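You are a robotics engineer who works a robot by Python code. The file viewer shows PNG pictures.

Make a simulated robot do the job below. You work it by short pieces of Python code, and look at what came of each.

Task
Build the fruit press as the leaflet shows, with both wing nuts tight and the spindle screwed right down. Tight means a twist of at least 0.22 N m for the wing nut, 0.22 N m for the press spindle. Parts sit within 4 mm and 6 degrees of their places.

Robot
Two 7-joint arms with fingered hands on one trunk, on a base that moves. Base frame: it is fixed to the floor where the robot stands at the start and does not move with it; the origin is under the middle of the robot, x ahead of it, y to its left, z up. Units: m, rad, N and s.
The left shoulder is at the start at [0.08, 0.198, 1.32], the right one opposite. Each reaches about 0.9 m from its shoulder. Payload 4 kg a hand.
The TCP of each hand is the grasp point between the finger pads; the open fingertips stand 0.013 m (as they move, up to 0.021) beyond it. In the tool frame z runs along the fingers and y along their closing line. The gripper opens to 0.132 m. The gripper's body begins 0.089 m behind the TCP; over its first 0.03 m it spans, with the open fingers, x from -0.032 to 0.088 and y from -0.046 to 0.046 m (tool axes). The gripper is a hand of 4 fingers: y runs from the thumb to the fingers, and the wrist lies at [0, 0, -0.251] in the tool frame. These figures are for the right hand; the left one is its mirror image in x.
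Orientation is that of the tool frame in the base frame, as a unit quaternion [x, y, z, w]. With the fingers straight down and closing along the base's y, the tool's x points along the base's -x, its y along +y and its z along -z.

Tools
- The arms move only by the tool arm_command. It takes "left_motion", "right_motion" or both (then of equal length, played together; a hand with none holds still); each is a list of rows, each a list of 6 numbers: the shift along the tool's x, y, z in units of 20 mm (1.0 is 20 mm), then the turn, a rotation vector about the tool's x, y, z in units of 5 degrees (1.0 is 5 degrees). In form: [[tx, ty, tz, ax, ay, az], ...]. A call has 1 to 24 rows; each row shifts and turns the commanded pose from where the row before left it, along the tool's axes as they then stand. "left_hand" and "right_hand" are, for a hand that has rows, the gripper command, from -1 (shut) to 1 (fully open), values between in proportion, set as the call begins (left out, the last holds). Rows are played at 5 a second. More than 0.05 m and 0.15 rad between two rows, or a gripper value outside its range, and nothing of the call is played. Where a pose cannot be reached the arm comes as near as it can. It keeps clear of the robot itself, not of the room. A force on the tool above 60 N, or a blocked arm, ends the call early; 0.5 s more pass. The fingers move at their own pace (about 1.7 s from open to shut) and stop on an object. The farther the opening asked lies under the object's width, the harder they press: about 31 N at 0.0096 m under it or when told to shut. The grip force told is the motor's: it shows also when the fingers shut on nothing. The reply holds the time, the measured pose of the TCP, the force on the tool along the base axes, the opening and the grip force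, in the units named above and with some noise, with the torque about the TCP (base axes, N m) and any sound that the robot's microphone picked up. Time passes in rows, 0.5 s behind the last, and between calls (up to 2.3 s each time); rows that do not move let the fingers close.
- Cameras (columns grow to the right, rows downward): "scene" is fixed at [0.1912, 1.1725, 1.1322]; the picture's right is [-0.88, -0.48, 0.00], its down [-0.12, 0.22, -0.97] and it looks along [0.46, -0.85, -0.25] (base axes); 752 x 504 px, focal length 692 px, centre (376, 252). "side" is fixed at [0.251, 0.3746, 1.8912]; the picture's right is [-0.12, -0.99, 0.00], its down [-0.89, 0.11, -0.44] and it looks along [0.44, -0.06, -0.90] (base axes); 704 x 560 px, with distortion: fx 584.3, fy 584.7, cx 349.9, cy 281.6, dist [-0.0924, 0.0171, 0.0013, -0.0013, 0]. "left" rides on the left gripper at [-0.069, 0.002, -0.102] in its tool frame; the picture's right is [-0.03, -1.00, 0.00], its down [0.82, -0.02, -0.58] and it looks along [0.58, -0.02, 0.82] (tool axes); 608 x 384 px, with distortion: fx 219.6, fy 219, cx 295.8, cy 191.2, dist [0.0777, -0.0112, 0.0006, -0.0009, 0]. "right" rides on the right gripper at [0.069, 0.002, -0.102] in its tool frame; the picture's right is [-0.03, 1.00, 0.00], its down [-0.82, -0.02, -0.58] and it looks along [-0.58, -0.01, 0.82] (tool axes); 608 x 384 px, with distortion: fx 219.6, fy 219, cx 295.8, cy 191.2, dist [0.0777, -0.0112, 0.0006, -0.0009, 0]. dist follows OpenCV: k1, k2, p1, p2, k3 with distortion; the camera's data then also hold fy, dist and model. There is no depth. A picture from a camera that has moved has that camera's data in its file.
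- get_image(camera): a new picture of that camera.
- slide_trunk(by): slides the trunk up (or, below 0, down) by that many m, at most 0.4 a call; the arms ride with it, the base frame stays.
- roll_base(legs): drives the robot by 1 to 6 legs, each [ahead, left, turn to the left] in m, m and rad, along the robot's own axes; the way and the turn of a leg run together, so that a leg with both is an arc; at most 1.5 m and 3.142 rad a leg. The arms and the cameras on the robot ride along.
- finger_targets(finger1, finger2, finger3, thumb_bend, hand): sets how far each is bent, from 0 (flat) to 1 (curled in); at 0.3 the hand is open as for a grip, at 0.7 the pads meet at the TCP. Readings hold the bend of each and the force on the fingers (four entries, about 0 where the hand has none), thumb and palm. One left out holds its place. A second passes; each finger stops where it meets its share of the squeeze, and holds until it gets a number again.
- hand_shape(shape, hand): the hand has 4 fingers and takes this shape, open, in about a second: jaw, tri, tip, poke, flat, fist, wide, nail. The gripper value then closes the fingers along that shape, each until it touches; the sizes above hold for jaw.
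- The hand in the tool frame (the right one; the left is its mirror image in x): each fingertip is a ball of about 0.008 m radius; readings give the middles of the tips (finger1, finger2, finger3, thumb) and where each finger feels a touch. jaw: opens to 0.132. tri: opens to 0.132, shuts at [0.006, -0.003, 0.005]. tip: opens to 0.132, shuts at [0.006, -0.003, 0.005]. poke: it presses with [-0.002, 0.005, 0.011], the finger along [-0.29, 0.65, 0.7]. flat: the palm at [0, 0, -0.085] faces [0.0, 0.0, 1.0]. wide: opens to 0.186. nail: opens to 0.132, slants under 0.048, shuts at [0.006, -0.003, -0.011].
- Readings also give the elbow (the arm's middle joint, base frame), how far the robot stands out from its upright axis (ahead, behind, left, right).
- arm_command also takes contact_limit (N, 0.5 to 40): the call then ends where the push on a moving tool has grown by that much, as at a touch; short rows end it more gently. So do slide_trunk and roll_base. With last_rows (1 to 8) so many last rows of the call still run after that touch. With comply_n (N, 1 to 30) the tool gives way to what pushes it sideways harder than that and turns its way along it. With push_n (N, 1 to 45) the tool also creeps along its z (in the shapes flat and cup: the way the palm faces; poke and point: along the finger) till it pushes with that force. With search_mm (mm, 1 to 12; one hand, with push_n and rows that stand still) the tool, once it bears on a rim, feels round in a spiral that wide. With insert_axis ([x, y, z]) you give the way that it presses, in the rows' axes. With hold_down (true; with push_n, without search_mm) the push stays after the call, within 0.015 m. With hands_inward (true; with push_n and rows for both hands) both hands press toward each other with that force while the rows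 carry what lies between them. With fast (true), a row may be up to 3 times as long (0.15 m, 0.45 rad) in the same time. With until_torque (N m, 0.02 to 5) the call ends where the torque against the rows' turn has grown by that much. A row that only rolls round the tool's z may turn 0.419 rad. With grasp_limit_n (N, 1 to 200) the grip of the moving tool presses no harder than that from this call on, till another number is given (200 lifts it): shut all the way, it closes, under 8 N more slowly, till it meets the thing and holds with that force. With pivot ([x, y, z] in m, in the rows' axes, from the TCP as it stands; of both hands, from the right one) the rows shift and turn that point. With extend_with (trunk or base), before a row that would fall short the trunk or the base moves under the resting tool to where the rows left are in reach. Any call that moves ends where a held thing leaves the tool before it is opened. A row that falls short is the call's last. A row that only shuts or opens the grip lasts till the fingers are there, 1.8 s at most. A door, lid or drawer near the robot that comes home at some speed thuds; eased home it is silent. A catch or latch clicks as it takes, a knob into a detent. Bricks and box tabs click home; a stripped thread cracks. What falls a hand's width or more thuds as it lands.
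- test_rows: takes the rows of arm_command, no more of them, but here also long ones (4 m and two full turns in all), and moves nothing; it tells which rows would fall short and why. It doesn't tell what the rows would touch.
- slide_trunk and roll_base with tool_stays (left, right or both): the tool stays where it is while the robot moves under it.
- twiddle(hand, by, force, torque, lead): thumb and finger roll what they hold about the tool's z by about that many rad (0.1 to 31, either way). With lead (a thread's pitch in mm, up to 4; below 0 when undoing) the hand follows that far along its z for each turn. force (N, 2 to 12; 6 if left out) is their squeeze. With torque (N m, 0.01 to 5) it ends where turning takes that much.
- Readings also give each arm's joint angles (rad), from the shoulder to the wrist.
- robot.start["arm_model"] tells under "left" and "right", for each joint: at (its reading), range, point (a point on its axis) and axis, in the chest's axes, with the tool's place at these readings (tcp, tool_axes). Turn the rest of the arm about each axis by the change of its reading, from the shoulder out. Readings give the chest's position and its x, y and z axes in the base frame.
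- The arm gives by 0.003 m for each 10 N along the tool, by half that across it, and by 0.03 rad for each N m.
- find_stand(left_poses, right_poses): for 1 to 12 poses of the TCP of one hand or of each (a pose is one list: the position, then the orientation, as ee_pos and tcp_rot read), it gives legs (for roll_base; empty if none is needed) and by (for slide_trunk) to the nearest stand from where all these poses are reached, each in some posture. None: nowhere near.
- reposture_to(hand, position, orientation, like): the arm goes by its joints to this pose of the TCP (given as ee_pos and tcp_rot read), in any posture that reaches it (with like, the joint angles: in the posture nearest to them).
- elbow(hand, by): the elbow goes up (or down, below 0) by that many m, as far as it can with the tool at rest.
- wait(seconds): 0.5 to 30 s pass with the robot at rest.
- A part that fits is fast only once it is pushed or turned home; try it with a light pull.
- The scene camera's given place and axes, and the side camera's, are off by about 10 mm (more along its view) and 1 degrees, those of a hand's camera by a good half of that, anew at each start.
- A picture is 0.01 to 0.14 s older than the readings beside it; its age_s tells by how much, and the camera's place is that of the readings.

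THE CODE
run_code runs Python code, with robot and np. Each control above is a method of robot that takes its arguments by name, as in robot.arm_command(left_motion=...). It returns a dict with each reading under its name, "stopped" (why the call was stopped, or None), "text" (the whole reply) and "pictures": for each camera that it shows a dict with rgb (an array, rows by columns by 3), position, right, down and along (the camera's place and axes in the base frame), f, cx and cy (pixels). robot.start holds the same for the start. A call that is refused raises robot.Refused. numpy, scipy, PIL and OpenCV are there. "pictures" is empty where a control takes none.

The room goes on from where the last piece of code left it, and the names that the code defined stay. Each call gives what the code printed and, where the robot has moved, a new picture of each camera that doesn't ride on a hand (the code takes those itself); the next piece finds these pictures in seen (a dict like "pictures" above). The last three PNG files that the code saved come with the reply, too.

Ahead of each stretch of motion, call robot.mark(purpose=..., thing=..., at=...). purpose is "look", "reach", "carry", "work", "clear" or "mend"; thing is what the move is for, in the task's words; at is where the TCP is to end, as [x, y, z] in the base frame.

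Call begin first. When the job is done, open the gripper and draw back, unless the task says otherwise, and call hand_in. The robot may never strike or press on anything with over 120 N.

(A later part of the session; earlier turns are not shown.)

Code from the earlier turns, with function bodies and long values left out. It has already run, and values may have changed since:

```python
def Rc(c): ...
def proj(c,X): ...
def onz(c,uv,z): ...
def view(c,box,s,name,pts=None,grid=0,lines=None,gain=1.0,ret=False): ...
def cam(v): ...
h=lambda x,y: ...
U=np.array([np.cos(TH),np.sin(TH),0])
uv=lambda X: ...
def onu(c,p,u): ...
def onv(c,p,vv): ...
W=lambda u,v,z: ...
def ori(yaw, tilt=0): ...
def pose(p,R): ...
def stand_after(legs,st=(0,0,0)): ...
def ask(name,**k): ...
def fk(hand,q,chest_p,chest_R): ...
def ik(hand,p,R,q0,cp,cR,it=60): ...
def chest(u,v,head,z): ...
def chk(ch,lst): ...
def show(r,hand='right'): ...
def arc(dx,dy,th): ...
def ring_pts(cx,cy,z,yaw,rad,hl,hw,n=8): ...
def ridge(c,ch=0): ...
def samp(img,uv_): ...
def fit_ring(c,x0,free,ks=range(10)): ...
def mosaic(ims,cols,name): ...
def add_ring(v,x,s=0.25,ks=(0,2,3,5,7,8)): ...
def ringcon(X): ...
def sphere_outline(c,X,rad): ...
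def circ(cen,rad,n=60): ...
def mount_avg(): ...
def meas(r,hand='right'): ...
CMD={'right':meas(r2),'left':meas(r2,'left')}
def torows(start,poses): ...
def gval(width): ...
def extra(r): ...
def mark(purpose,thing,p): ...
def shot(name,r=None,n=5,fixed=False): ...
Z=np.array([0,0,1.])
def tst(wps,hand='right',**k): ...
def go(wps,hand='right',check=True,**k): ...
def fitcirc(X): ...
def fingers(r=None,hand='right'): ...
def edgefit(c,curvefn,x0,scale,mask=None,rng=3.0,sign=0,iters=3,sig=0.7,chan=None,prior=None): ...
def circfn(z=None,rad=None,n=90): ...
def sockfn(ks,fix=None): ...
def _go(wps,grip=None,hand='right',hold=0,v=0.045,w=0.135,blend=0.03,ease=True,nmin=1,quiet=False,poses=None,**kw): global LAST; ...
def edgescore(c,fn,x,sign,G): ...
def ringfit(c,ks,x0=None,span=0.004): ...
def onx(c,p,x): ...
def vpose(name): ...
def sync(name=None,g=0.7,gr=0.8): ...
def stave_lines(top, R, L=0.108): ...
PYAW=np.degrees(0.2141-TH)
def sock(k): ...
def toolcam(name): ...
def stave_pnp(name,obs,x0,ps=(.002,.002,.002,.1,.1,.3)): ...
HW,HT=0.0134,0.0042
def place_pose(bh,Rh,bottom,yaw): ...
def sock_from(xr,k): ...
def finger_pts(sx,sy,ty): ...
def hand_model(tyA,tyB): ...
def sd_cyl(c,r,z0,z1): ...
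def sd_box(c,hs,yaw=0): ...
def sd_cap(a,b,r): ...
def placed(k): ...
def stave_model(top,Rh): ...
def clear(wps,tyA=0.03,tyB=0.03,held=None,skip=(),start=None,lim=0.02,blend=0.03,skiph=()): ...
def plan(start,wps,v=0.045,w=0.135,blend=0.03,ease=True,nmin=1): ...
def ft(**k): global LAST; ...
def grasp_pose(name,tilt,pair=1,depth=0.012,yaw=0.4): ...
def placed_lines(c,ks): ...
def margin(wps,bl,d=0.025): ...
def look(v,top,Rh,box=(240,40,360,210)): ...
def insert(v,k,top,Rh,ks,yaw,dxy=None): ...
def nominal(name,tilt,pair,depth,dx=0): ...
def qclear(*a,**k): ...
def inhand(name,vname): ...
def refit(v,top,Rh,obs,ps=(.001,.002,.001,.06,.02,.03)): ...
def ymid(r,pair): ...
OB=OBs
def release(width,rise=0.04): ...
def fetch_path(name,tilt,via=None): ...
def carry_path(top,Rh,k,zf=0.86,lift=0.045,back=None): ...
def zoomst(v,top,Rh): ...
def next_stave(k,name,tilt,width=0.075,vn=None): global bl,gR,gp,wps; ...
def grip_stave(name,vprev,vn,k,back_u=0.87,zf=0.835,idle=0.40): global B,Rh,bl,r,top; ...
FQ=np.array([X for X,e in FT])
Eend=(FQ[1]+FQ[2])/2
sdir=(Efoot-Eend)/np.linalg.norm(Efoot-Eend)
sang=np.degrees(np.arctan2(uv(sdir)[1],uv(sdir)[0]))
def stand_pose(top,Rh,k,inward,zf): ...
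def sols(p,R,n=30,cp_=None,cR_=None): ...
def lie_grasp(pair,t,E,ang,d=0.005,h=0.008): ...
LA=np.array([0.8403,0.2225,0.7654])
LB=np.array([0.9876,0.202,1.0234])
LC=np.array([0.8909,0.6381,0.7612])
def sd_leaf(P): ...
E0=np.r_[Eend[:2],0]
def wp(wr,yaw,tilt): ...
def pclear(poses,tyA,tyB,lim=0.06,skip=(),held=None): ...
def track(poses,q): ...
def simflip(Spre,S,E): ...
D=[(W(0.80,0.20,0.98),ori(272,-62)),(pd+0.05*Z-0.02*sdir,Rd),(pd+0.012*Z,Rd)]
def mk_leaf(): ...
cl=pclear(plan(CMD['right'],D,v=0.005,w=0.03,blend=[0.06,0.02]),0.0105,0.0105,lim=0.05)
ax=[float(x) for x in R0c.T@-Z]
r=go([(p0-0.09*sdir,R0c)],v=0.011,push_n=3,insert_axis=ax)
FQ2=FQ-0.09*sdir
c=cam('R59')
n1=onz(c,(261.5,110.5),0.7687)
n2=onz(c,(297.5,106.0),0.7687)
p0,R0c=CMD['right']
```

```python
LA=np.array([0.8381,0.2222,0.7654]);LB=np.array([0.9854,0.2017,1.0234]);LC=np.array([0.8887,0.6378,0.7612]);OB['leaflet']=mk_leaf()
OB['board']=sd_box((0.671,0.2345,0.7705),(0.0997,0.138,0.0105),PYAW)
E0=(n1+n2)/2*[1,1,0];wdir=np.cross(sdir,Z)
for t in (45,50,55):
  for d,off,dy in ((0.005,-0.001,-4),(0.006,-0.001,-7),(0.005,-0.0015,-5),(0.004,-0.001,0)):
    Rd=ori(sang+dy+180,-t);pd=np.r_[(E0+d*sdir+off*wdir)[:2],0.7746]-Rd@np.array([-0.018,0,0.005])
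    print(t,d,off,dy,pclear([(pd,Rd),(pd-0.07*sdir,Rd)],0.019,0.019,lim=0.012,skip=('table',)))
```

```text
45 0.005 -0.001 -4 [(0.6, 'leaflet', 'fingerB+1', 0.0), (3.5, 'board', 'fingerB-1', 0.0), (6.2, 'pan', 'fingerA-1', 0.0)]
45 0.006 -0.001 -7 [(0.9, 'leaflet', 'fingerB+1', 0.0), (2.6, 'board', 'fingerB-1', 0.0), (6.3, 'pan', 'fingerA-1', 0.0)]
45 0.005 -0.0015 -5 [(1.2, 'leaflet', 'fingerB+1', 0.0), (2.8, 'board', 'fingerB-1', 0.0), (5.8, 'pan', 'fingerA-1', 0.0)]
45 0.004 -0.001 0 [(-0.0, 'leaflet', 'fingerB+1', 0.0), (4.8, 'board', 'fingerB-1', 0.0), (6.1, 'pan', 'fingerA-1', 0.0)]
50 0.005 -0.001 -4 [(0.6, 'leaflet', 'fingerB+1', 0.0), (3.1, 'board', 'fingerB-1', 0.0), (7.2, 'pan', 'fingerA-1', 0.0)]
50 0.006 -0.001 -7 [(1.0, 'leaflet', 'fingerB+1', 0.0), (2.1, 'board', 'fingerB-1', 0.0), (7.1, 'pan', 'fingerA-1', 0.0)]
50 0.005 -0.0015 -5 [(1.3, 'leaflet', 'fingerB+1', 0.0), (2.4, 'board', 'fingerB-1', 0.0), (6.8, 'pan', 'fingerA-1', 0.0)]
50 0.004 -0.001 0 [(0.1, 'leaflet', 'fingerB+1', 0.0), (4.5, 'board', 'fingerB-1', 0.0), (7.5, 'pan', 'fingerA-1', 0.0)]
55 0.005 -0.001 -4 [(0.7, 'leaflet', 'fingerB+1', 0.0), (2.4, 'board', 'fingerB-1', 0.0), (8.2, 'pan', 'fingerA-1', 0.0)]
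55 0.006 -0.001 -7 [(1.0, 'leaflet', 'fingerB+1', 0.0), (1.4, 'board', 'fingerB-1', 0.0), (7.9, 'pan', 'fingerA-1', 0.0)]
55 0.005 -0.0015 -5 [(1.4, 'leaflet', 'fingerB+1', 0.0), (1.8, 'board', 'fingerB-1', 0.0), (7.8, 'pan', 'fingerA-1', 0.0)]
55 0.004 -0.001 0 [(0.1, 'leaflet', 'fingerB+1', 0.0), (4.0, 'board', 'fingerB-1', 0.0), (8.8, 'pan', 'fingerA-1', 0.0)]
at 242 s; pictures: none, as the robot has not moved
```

```python
Rd=ori(sang-5+180,-50);pd=np.r_[(E0+0.0055*sdir-0.0012*wdir)[:2],0.7746]-Rd@np.array([-0.018,0,0.005])
p0,R0c=CMD['right'];A=[(p0+0.018*Z+0.01*sdir,R0c),(pd+0.014*Z-0.015*sdir,Rd),(pd+0.008*Z,Rd)]
print(pclear(plan(CMD['right'],A,v=0.002,blend=0.012),0.019,0.019,lim=0.012))
mark('mend','stave',pd)
r=go(A,v=0.02,blend=0.012,grip=gval(0.021));fingers()
shot('R60');c=cam('R60');p,R=vpose('R60')
FQn=FQ+(E0-np.r_[Eend[:2],0]);FQn[:,2]=0.7687
balls=[p+R@np.array(t_) for t_ in r['right_fingertips'][1:3]];print([uv(b).round(4) for b in balls],[ (round((b-E0)@sdir*1000,1),round((b-E0)@wdir*1000,1)) for b in balls])
view(c,(230,150,370,260),8,'c.png',lines=[proj(c,np.r_[FQn,FQn[:1]]),proj(c,np.array([W(*LA),W(*LC)]))],pts=[proj(c,np.r_[b[:2],0.7687])[0] for b in balls],grid=10,gain=1.4)
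```

```text
[(1.7, 'table', 'fingerB+1', 0.0), (3.5, 'leaflet', 'fingerB+1', 1.0), (7.6, 'board', 'fingerB-1', 1.0), (10.0, 'pan', 'fingerB-1', 1.0)]
t 243.8 stop None uvz [0.8127 0.2243 0.7971] F [-0.5, 0.9, -0.6] T [0.03, -0.01, -0.01] w 0.0215 g 0.1 q [0.354, 0.274, 0.534, 0.51, 1.281, -1.314, 0.412]
  err mm [-0.9 -0.4 -2.5] deg [ 0.11 -0.1   0.11] {"right joints allow a turn about the tool's z of": [2.793, -3.491]}
  bend [0.64, 0.64, 0.63, 0.64] forces [0.0, 0.1, 0.0, 0.1, 0.1, 0.1] tips [[0.0186, 0.0188, 0.0044], [-0.0183, 0.0198, 0.0047], [-0.0181, -0.0193, 0.0052], [0.0177, -0.0189, 0.0045]] touch None
[array([0.8322, 0.2175, 0.7802]), array([0.7932, 0.2146, 0.78  ])] [(np.float64(2.9), np.float64(16.6)), (np.float64(6.8), np.float64(-22.3))]
at 244 s; pictures: scene, side, c.png
```

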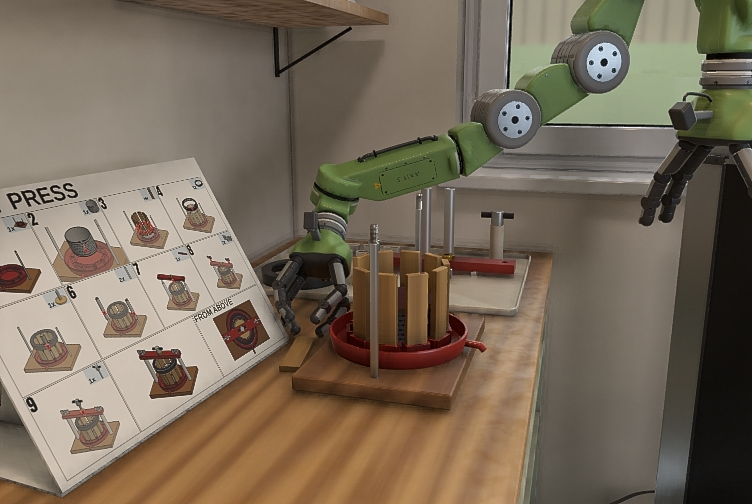

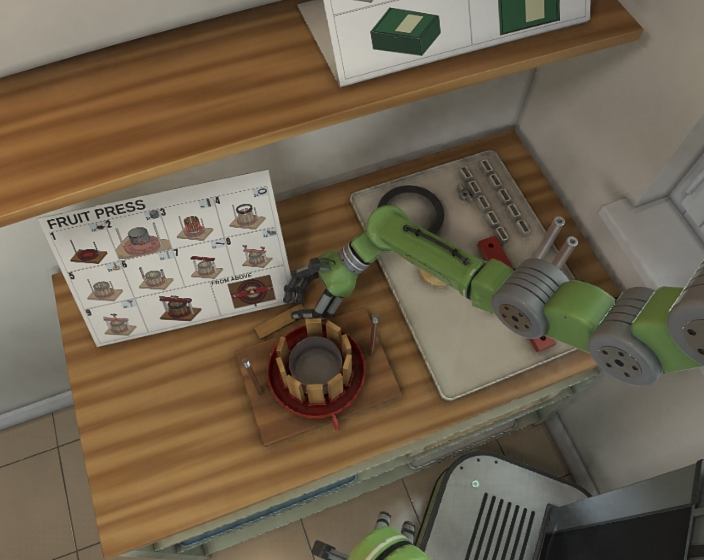

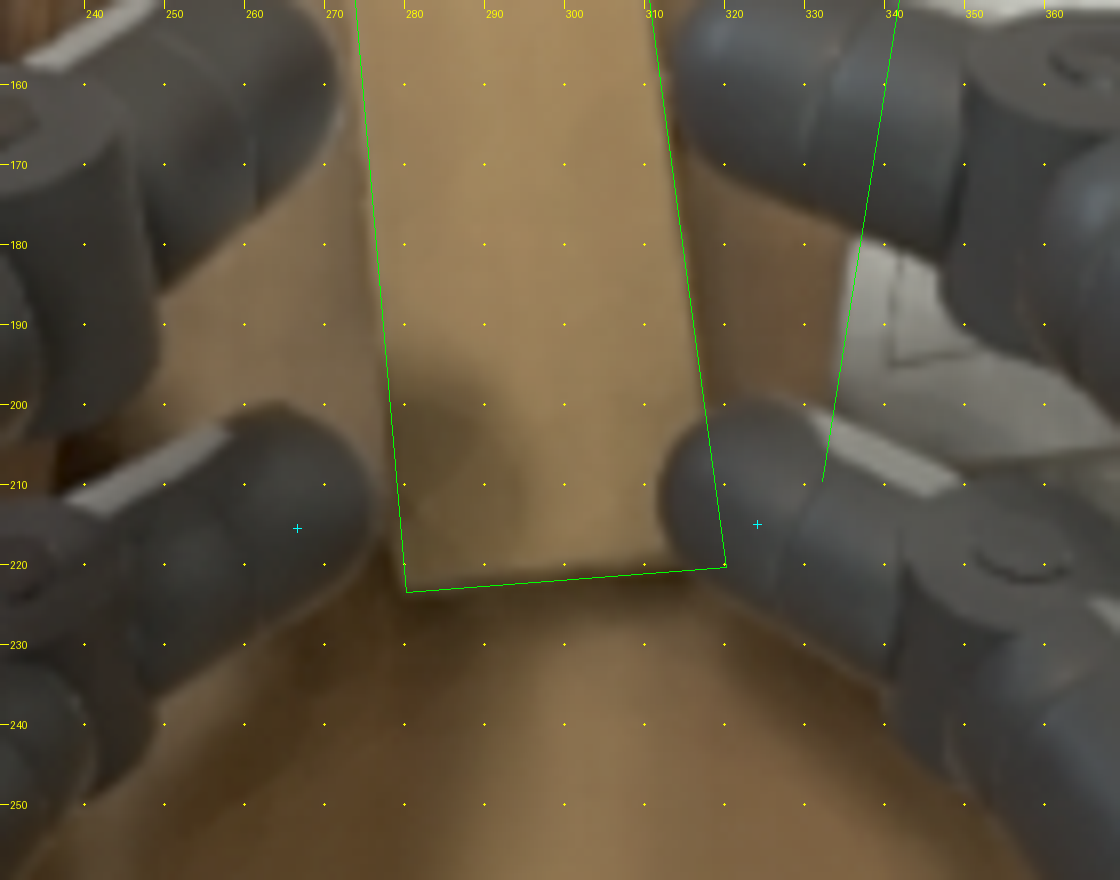

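```python
p0,R0c=CMD['right'];d=0.002*sdir+0.0011*wdir
r=go([(p0+d-0.002*Z,R0c),(p0+d-0.0085*Z,R0c)],v=0.002,ease=False,blend=0.001,contact_limit=2);fingers()
p,R=meas(r);print('ball z',(p+R@np.array([-0.018,0,0.005]))[2])
print([ (None if t_ is None else uv(p+R@np.array(t_)).round(4)) for t_ in (r.get('right_touch') or [])])
```

```text
t 245.4 stop stopped in row 5 (right hand): the force on the tool changed by as much as was asked; the commanded pose now lies on the row's line, as far along as the tool got uvz [0.8135 0.2269 0.7932] F [0.0, -0.7, 1.6] T [-0.02, -0.01, 0.0] w 0.0207 g 0.0 q [0.351, 0.291, 0.513, 0.499, 1.281, -1.299, 0.396]
  err mm [-0.8  0.  -0. ] deg [ 0.15 -0.14  0.2 ] {"right joints allow a turn about the tool's z of": [2.793, -3.491]}
  bend [0.64, 0.64, 0.64, 0.64] forces [0.0, 1.6, 0.0, 0.0, 0.0, 0.1] tips [[0.0186, 0.0188, 0.0044], [-0.0174, 0.0183, 0.0046], [-0.0181, -0.0193, 0.0052], [0.0177, -0.0189, 0.0045]] touch [None, [-0.024, 0.0169, 0.0095], None, None]
ball z 0.7761792633757328
[None, array([0.8311, 0.2203, 0.7687]), None, None]
at 245 s; pictures: scene, side
```

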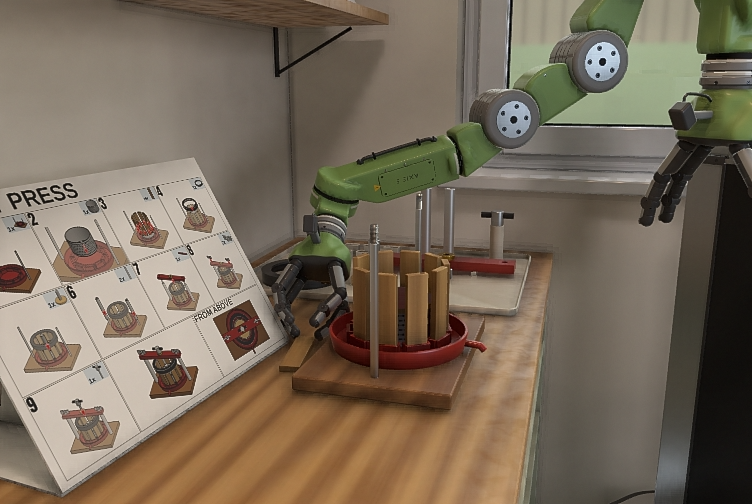

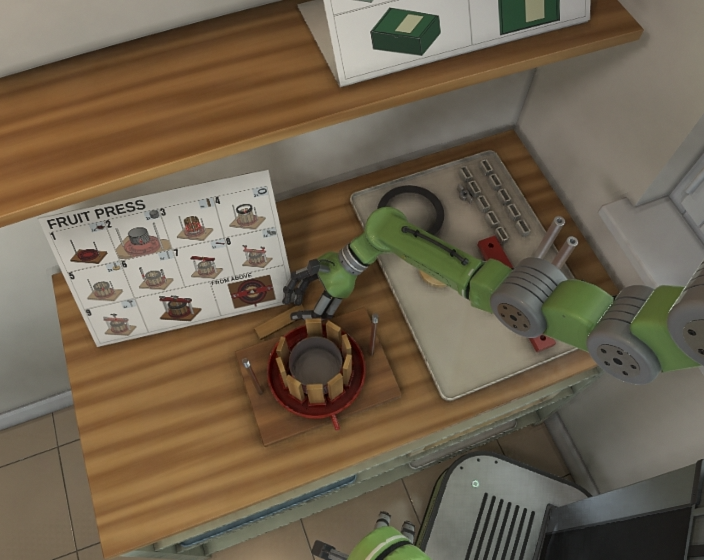

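```python
p0,R0c=CMD['right'];d=0.0023*wdir
r=go([(p0+0.001*Z+0.5*d,R0c),(p0+d+0.0005*Z,R0c),(p0+d-0.005*Z,R0c)],v=0.0015,ease=False,blend=0.0005,contact_limit=2.5);fingers()
p,R=meas(r);print('ball z',(p+R@np.array([-0.018,0,0.005]))[2])
print([ (None if t_ is None else uv(p+R@np.array(t_)).round(4)) for t_ in (r.get('right_touch') or [])])
shot('R61');c=cam('R61')
view(c,(230,150,370,260),8,'c.png',grid=10,gain=1.4)
```

```text
t 247.1 stop stopped in row 6 (right hand): the force on the tool changed by as much as was asked; the commanded pose now lies on the row's line, as far along as the tool got uvz [0.817  0.2263 0.791 ] F [-0.9, -0.8, 1.2] T [-0.02, 0.0, 0.0] w 0.0214 g 0.2 q [0.353, 0.314, 0.494, 0.485, 1.283, -1.293, 0.384]
  err mm [ 0.4 -0.9 -0. ] deg [ 0.11 -0.1   0.11] {"right joints allow a turn about the tool's z of": [2.793, -3.491]}
  bend [0.64, 0.64, 0.63, 0.64] forces [0.0, 1.5, 0.6, 0.0, 0.0, 0.0] tips [[0.0186, 0.0188, 0.0044], [-0.0174, 0.0183, 0.0046], [-0.0181, -0.0193, 0.0052], [0.0177, -0.0189, 0.0045]] touch [None, [-0.0191, 0.0228, 0.0071], [-0.0218, -0.0144, 0.0086], None]
ball z 0.7739830622615758
[None, array([0.8403, 0.2215, 0.7718]), array([0.8033, 0.2177, 0.7687]), None]
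at 247 s; pictures: scene, side, c.png
```

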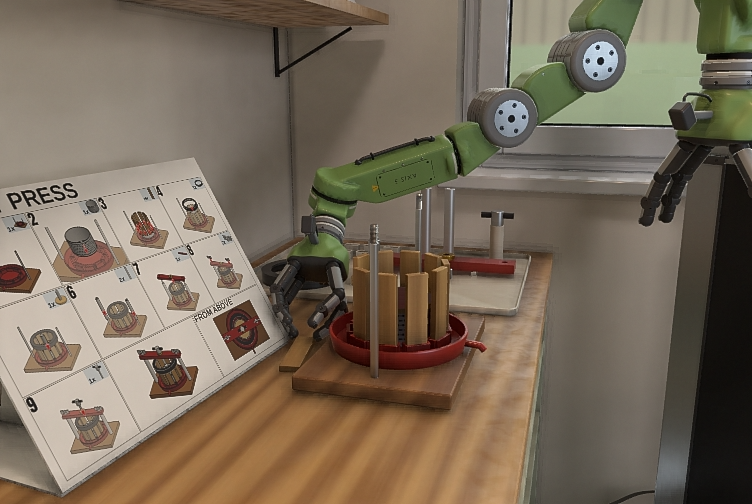

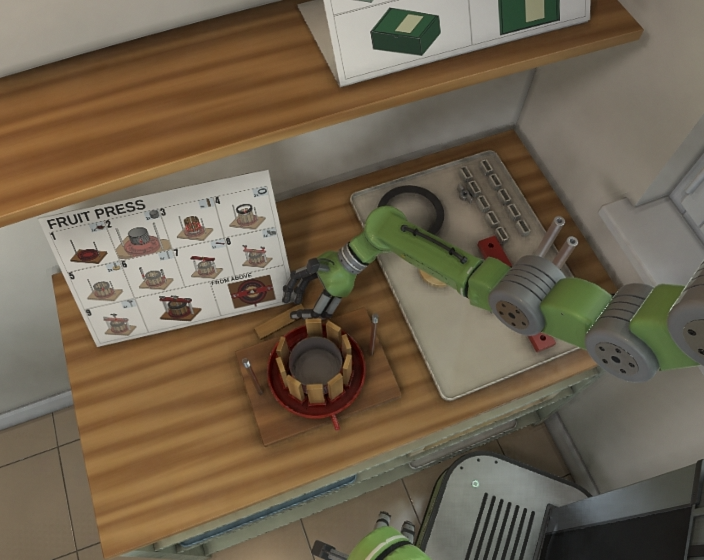

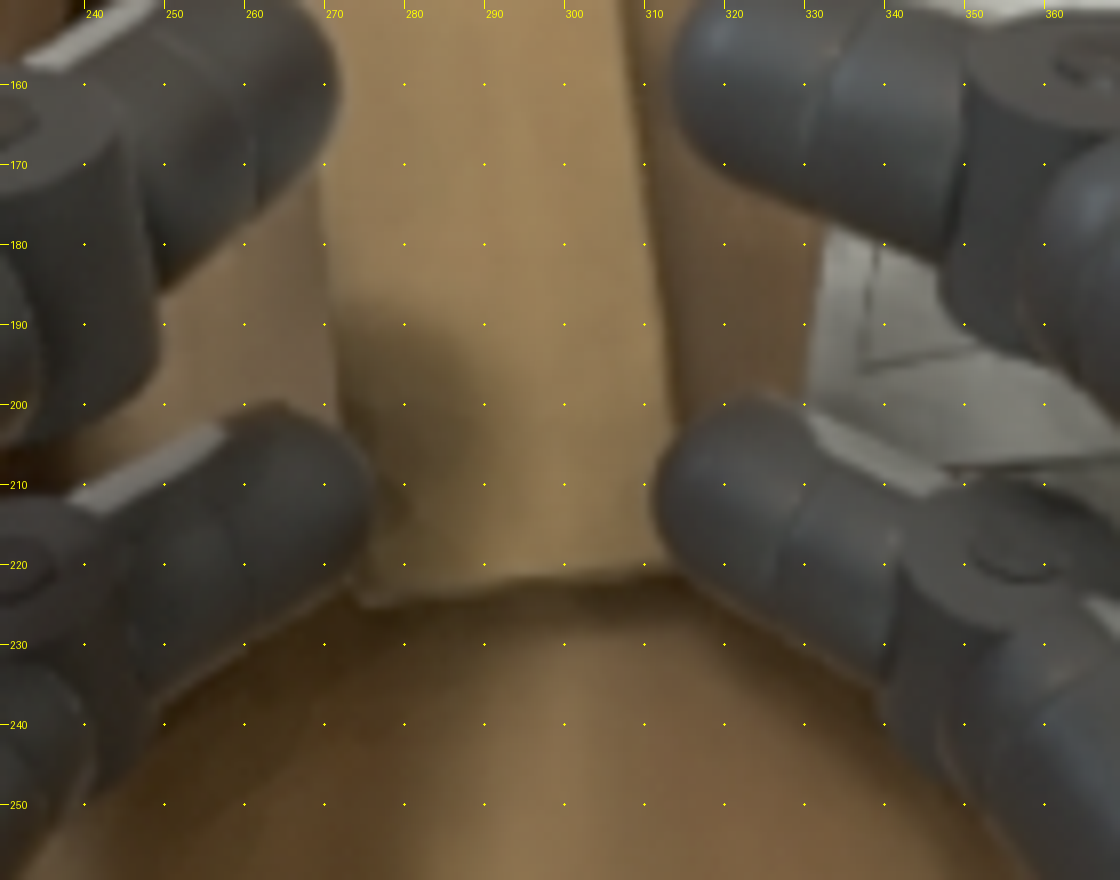

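```python
r=go([],hold=1,grip=-1,grasp_limit_n=5);fingers()
p,R=meas(r);print('ball z',(p+R@np.array([-0.018,0,0.005]))[2])
print([ (None if t_ is None else uv(p+R@np.array(t_)).round(4)) for t_ in (r.get('right_touch') or [])])
shot('R62');c=cam('R62')
view(c,(230,150,370,260),8,'c.png',grid=10,gain=1.4)
```

```text
t 252.3 stop None uvz [0.8161 0.2262 0.7934] F [-0.1, 0.4, 2.4] T [0.0, -0.01, 0.0] w 0.0042 g 4.6 q [0.353, 0.316, 0.494, 0.485, 1.285, -1.295, 0.384]
  err mm [-0.5 -1.1  2.4] deg [ 0.15 -0.14  0.2 ] {'right_mean force': [-0.51, -0.19, 2.28], "right joints allow a turn about the tool's z of": [2.793, -3.491]}
  bend [0.71, 0.66, 0.65, 0.7] forces [0.0, 4.1, 4.0, 0.0, 0.0, 0.0] tips [[0.0175, 0.0082, 0.005], [-0.0182, 0.015, 0.0045], [-0.0181, -0.0165, 0.0046], [0.0175, -0.0048, 0.0052]] touch [None, [-0.0229, 0.0137, 0.0114], [-0.0212, -0.0151, 0.0113], None]
ball z 0.7763792633757328
[None, array([0.8304, 0.2215, 0.7686]), array([0.8016, 0.22  , 0.7698]), None]
at 252 s; pictures: scene, side, c.png
```

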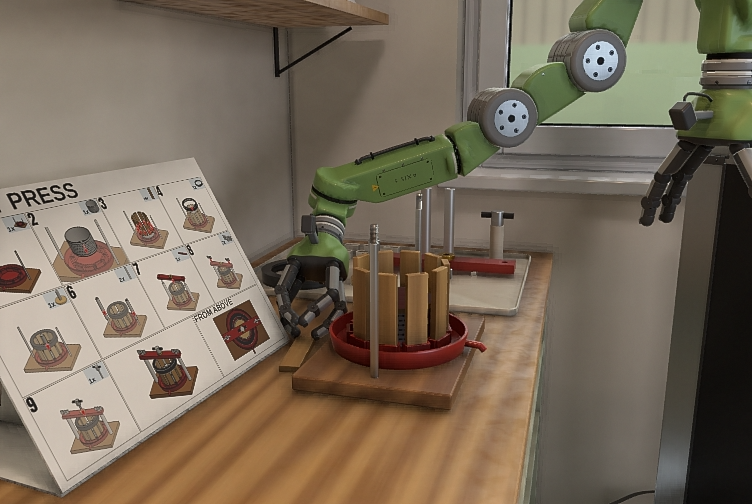

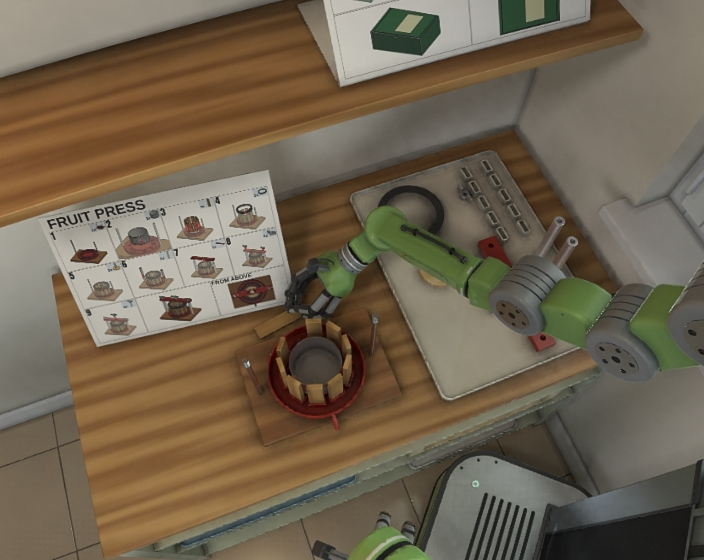

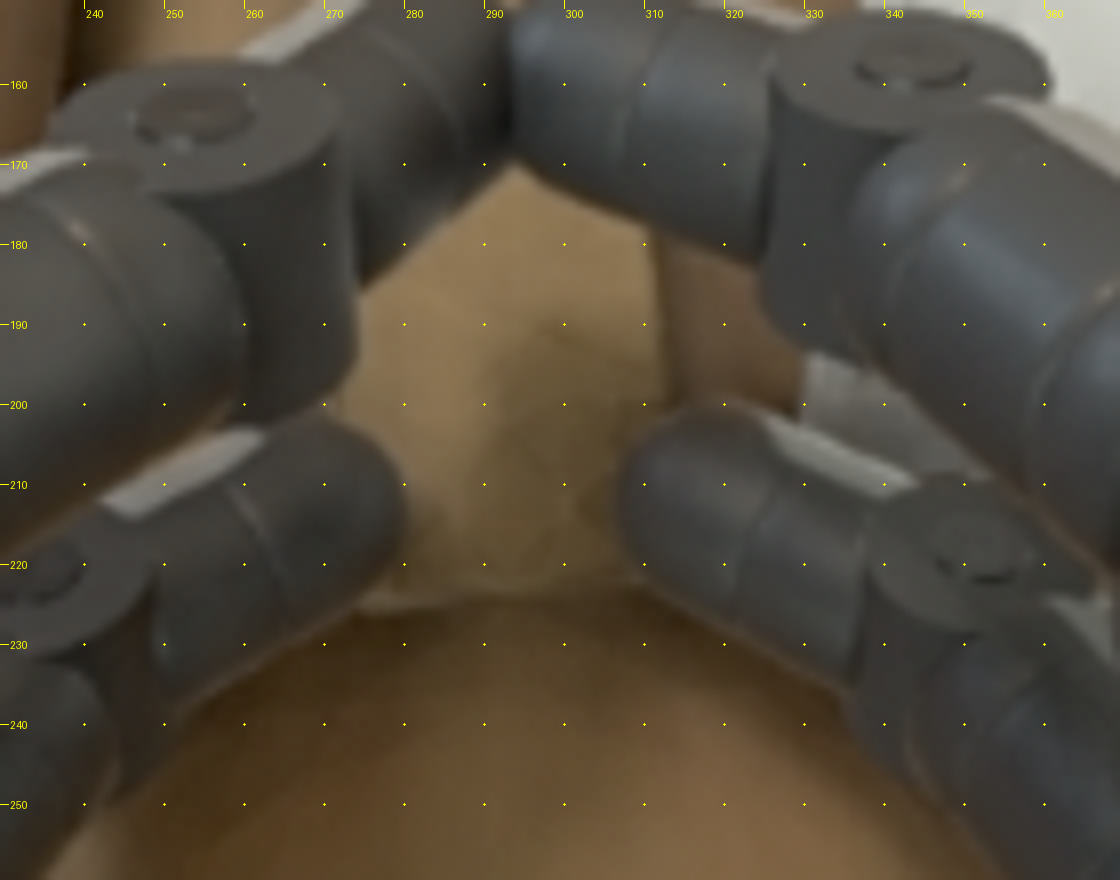

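```python
p0,R0c=CMD['right'];ax=[float(x) for x in R0c.T@-Z]
r=go([(p0-0.07*sdir,R0c)],v=0.008,push_n=3,insert_axis=ax);fingers()
shot('R63',fixed=True);c=cam('R63')
FQ2=FQn-0.07*sdir
view(c,(170,60,430,300),4,'c.png',lines=[proj(c,np.r_[FQ2,FQ2[:1]])],grid=10,gain=1.2)
```

```text
t 255.2 stop None uvz [0.8278 0.1572 0.7926] F [-0.8, 1.7, 2.8] T [-0.03, -0.01, 0.03] w 0.004 g 5.0 q [0.497, 0.211, 0.576, 0.534, 1.332, -1.454, 0.372]
  err mm [-0.8 -1.   0. ] deg [ 0.08 -0.06  0.24] {"right joints allow a turn about the tool's z of": [2.793, -3.491]}
  bend [0.71, 0.66, 0.65, 0.7] forces [0.0, 4.8, 3.8, 0.1, 0.0, 0.0] tips [[0.0175, 0.0082, 0.005], [-0.0182, 0.015, 0.0045], [-0.0181, -0.0165, 0.0046], [0.0175, -0.0048, 0.0052]] touch [None, [-0.023, 0.0143, 0.0108], [-0.021, -0.0148, 0.0116], None]
at 255 s; pictures: scene, side, c.png
```

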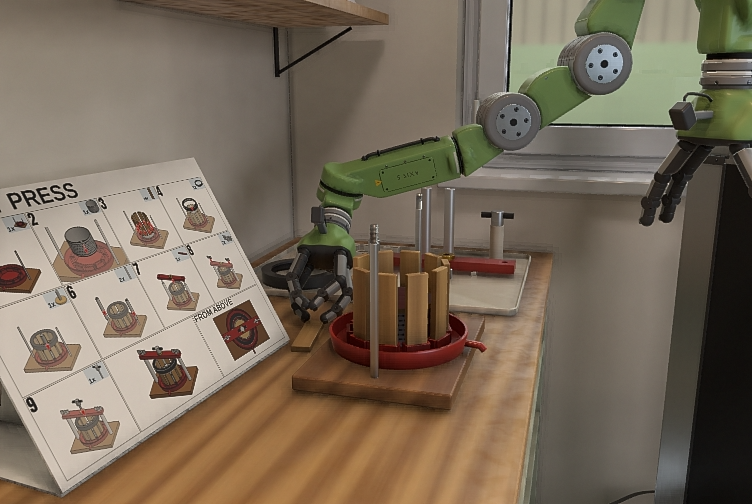

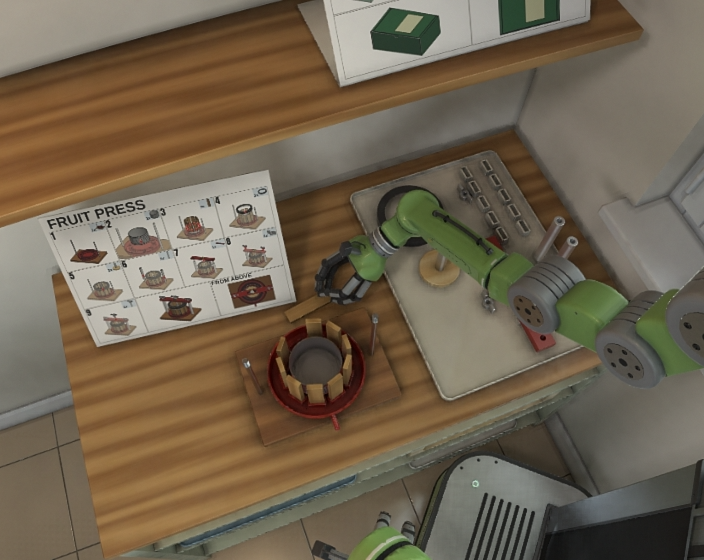

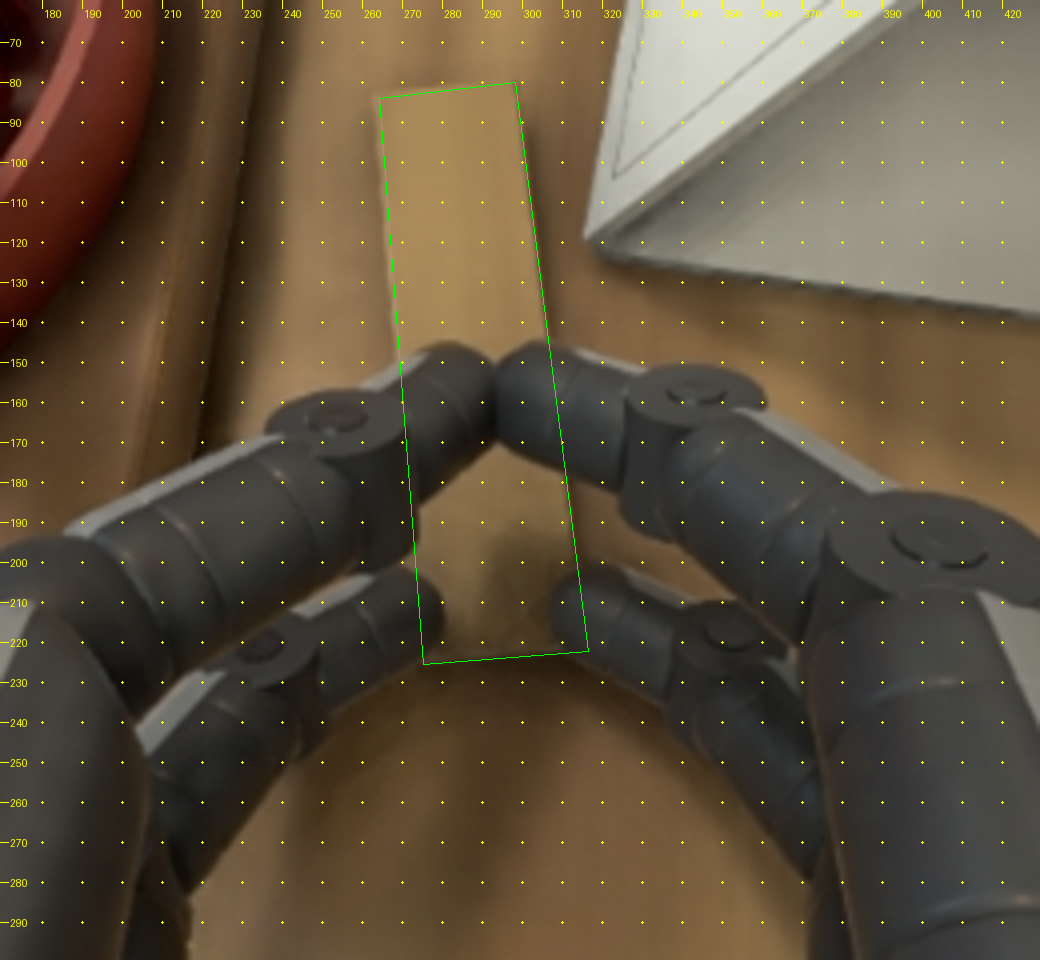

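```python
c=cam('R63');p,R=vpose('R63');r63=r
balls=[p+R@np.array(t_) for t_ in r['right_fingertips'][1:3]]
mosaic([view(c,(250,185,340,240),10,None,ret=True,pts=[proj(c,np.r_[b[:2],0.7687])[0] for b in balls]+[proj(c,b)[0] for b in balls],grid=5,gain=1.8),view(c,(240,60,330,115),10,None,ret=True,grid=5,gain=1.0)],1,'c.png')
print([uv(b).round(4) for b in balls])
```

```text
[array([0.8421, 0.1501, 0.7761]), array([0.8107, 0.1474, 0.7761])]
at 255 s; pictures: c.png
```

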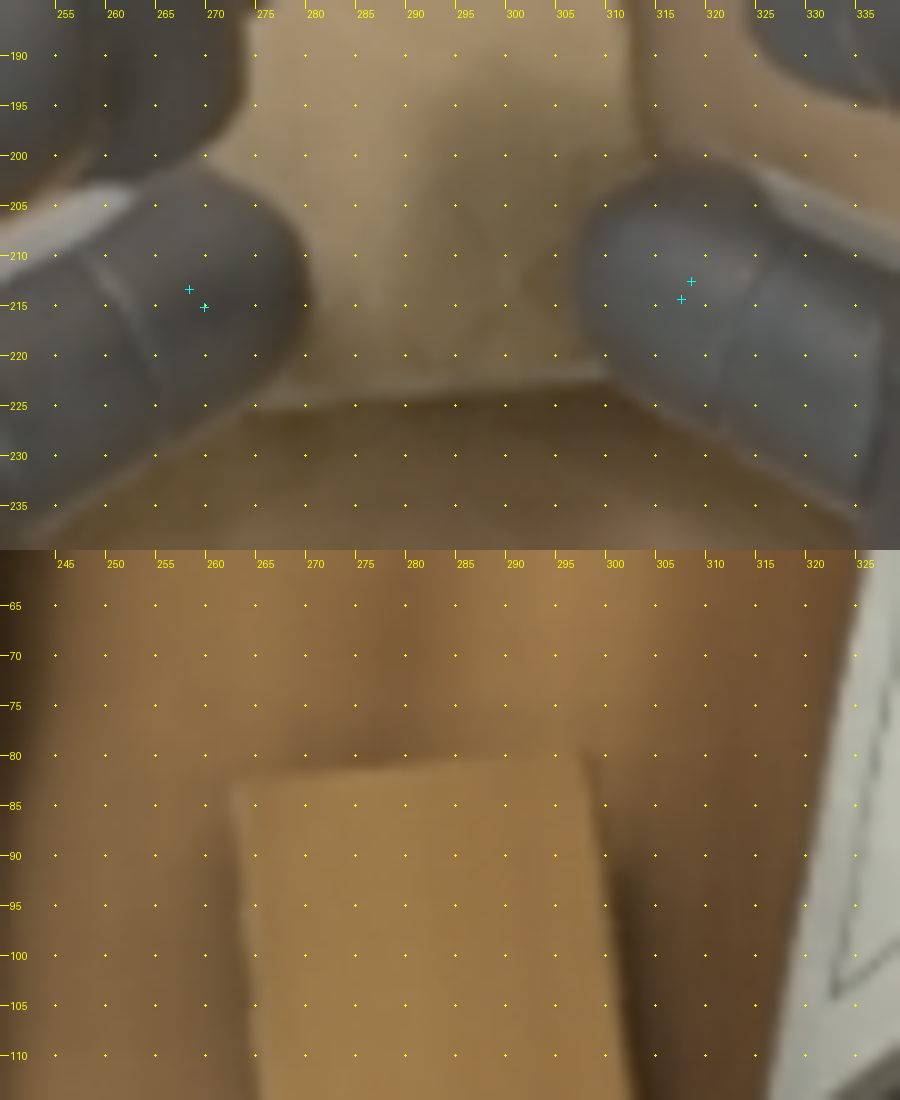

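```python
zt=0.7687
fa,fb=onz(c,(262.5,82.7),zt),onz(c,(297.7,79.3),zt);ea,eb=onz(c,(275,225.8),zt),onz(c,(310,222.5),zt);sa,sb=onz(c,(312.5,190),zt),onz(c,(302.5,112),zt)
s2=(sb-sa)/np.linalg.norm(sb-sa);ang2=np.degrees(np.arctan2(uv(s2)[1],uv(s2)[0]));Fm=(fa+fb)/2
bm=(balls[0]+balls[1])/2;s3=(Fm-bm)*[1,1,0];s3/=np.linalg.norm(s3);ang3=np.degrees(np.arctan2(uv(s3)[1],uv(s3)[0]))
print('angles',ang2,ang3,'width',np.linalg.norm(fa-fb),'d now',[(bm-e_)@s3 for e_ in (ea,eb)],'len',[(Fm-e_)@s3 for e_ in (ea,eb)])
dnow=np.mean([(bm-e_)@s3 for e_ in (ea,eb)]);E2=(bm-dnow*s3)*[1,1,0];sang2=(ang2+ang3)/2
pg,Rg,tp_,Rh_=lie_grasp(-1,64,E2,sang2,d=0.0042,h=0.0083)
CMD['right']=(0.5*(CMD['right'][0]+p),CMD['right'][1]);p0,R0c=CMD['right']
A=[(p0+0.003*Z,R0c),(pg+0.006*Z,Rg)]
print(pclear(plan(CMD['right'],A+[(pg,Rg)],v=0.002,w=0.02,blend=0.002),0.026,0.026,lim=0.03),tst(A+[(pg-0.003*Z,Rg)]))
```

```text
angles 100.00809067481893 99.85483820306591 width 0.027203479850460222 d now [np.float64(0.0058792171202470475), np.float64(0.006133543850703971)] len [np.float64(0.11063922723081396), np.float64(0.11089355396127087)]
[(0.3, 'table', 'fingerB+1', 1.0), (7.8, 'board', 'fingerB-1', 1.0), (13.4, 'tray', 'box', 1.0), (22.4, 'stem', 'wrist', 1.0)] None
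at 255 s; pictures: scene, side
```

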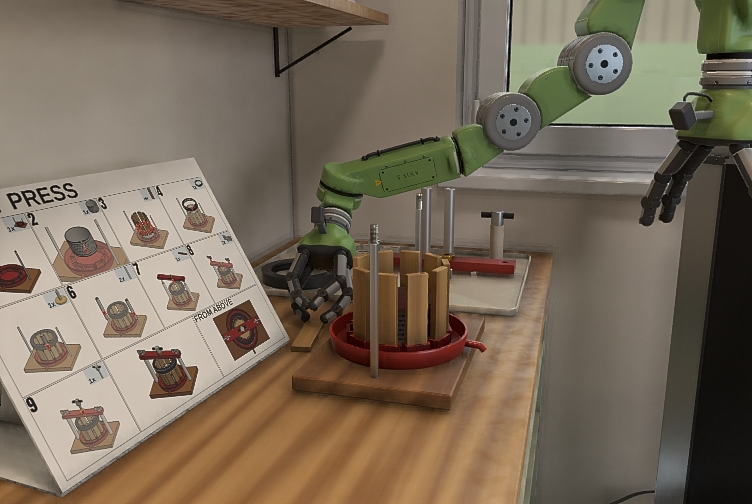

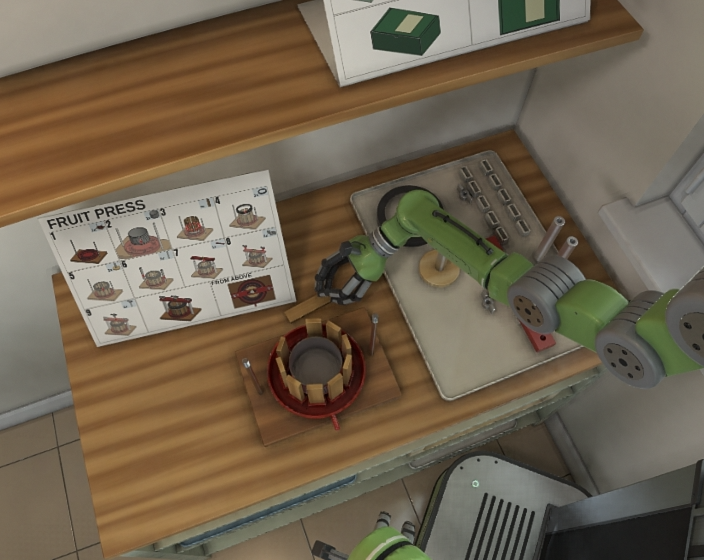

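```python
r=go([(p0+0.0015*Z,R0c)],hold=1,grip=gval(0.036),grasp_limit_n=20,quiet=True);fingers()
assert r['right_fingertips'][1][1]>0.023 and r['right_fingertips'][2][1]<-0.023
r=go([(pg+0.005*Z,Rg)],w=0.06);fingers()
shot('R64');c=cam('R64');p,R=vpose('R64')
balls=[p+R@np.array(t_) for t_ in r['right_fingertips'][1:3]]
w2=np.cross(s3,Z);SQ=np.array([E2+a*s3+b*w2+zt*Z for a,b in ((0,-HW),(0,HW),(0.11,HW),(0.11,-HW),(0,-HW))])
view(c,(240,170,350,250),10,'c.png',lines=[proj(c,SQ)],pts=[proj(c,np.r_[b[:2],0.7687])[0] for b in balls],grid=5,gain=1.6)
print([ (round((b-E2)@s3*1000,1),round((b-E2)@w2*1000,1),round(b[2],4)) for b in balls])
```

```text
bend [0.59, 0.59, 0.59, 0.59] forces [0.0, 0.1, 0.0, 0.0, 0.0, 0.0] tips [[0.0183, 0.0259, 0.0047], [-0.0178, 0.026, 0.0052], [-0.0169, -0.0258, 0.0045], [0.0178, -0.0264, 0.005]] touch None
t 258.8 stop None uvz [0.8267 0.1508 0.7914] F [-0.8, 0.3, 0.2] T [0.0, 0.0, 0.01] w 0.0359 g 0.0 q [0.585, 0.531, 0.216, 0.332, 1.648, -1.56, 0.035]
  err mm [ 0.6  0.5 -0.3] deg [-0.16  0.2   0.03] {"right joints allow a turn about the tool's z of": [3.142, -3.142]}
  bend [0.59, 0.59, 0.59, 0.59] forces [0.0, 0.1, 0.1, 0.0, 0.0, 0.0] tips [[0.0183, 0.0259, 0.0047], [-0.0178, 0.026, 0.0052], [-0.0169, -0.0258, 0.0045], [0.0178, -0.0264, 0.005]] touch None
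[(np.float64(4.6), np.float64(24.8), np.float64(0.7733)), (np.float64(4.2), np.float64(-27.0), np.float64(0.7746))]
at 259 s; pictures: scene, side, c.png
```

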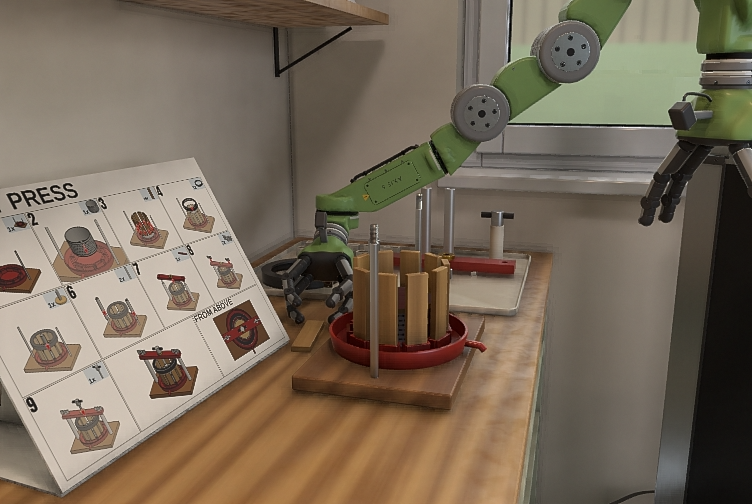

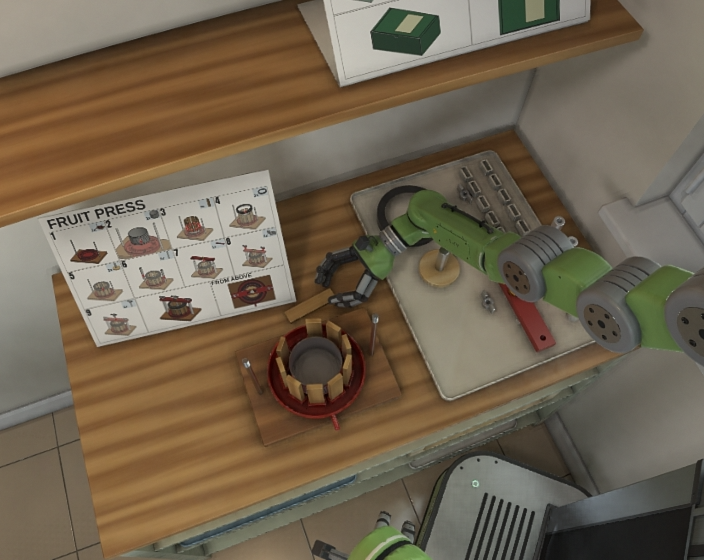

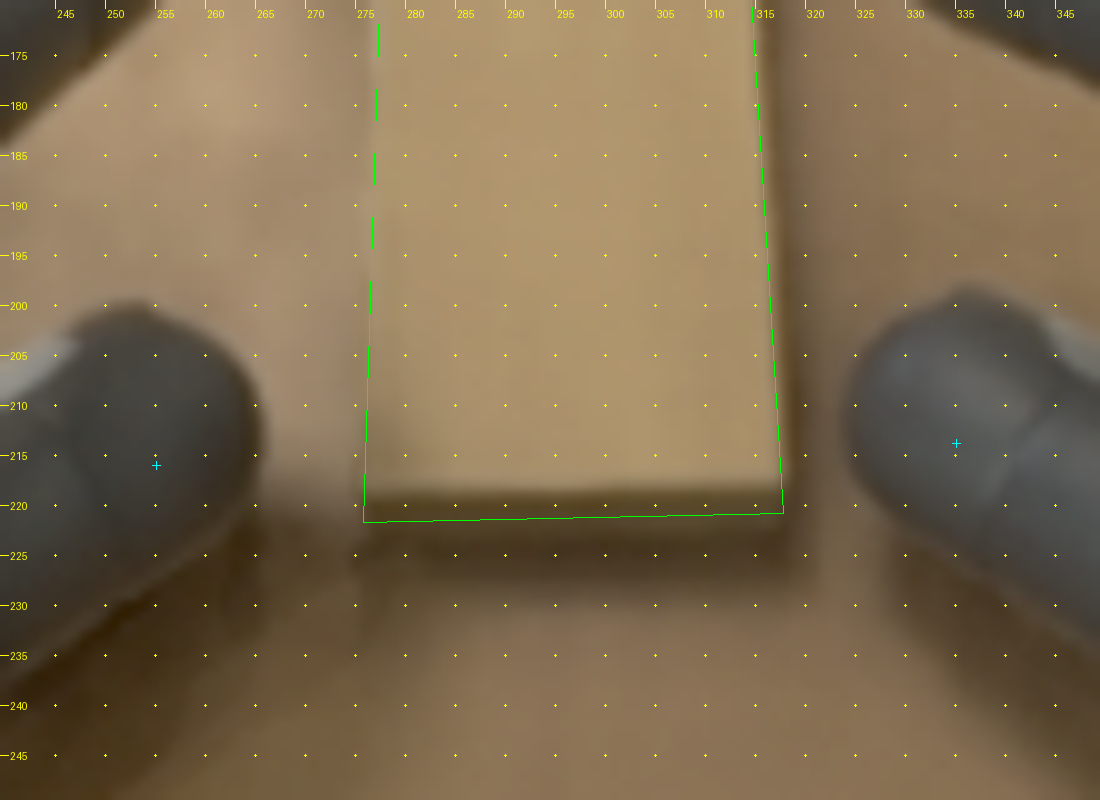

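```python
p0,R0c=CMD['right'];d=0.0013*s3+0.001*w2
r=go([(p0+d-0.002*Z,R0c),(p0+d-0.011*Z,R0c)],v=0.002,ease=False,blend=0.001,contact_limit=3.5);fingers()
p,R=meas(r);print('ball z',(p+R@np.array([-0.018,0,0.005]))[2]);print([ (None if t_ is None else uv(p+R@np.array(t_)).round(4)) for t_ in (r.get('right_touch') or [])])
shot('R65');c=cam('R65')
view(c,(240,170,350,250),10,'c.png',grid=5,gain=1.6)
```

```text
t 260.3 stop stopped in row 5 (right hand): the force on the tool changed by as much as was asked; the commanded pose now lies on the row's line, as far along as the tool got uvz [0.8275 0.1514 0.7876] F [-0.2, -0.9, 2.5] T [0.01, -0.08, 0.02] w 0.0352 g 0.1 q [0.583, 0.578, 0.161, 0.312, 1.649, -1.546, 0.003]
  err mm [ 0.6 -0.3 -0. ] deg [-0.12  0.11 -0.11] {"right joints allow a turn about the tool's z of": [3.142, -2.967]}
  bend [0.59, 0.59, 0.59, 0.59] forces [0.1, 2.1, 0.0, 0.1, 0.0, 0.0] tips [[0.0183, 0.0259, 0.0047], [-0.0178, 0.026, 0.0052], [-0.0169, -0.0258, 0.0045], [0.0178, -0.0264, 0.005]] touch [None, [-0.0233, 0.025, 0.0151], None, None]
ball z 0.769236072550674
[None, array([0.8515, 0.1589, 0.76  ]), None, None]
at 260 s; pictures: scene, side, c.png
```

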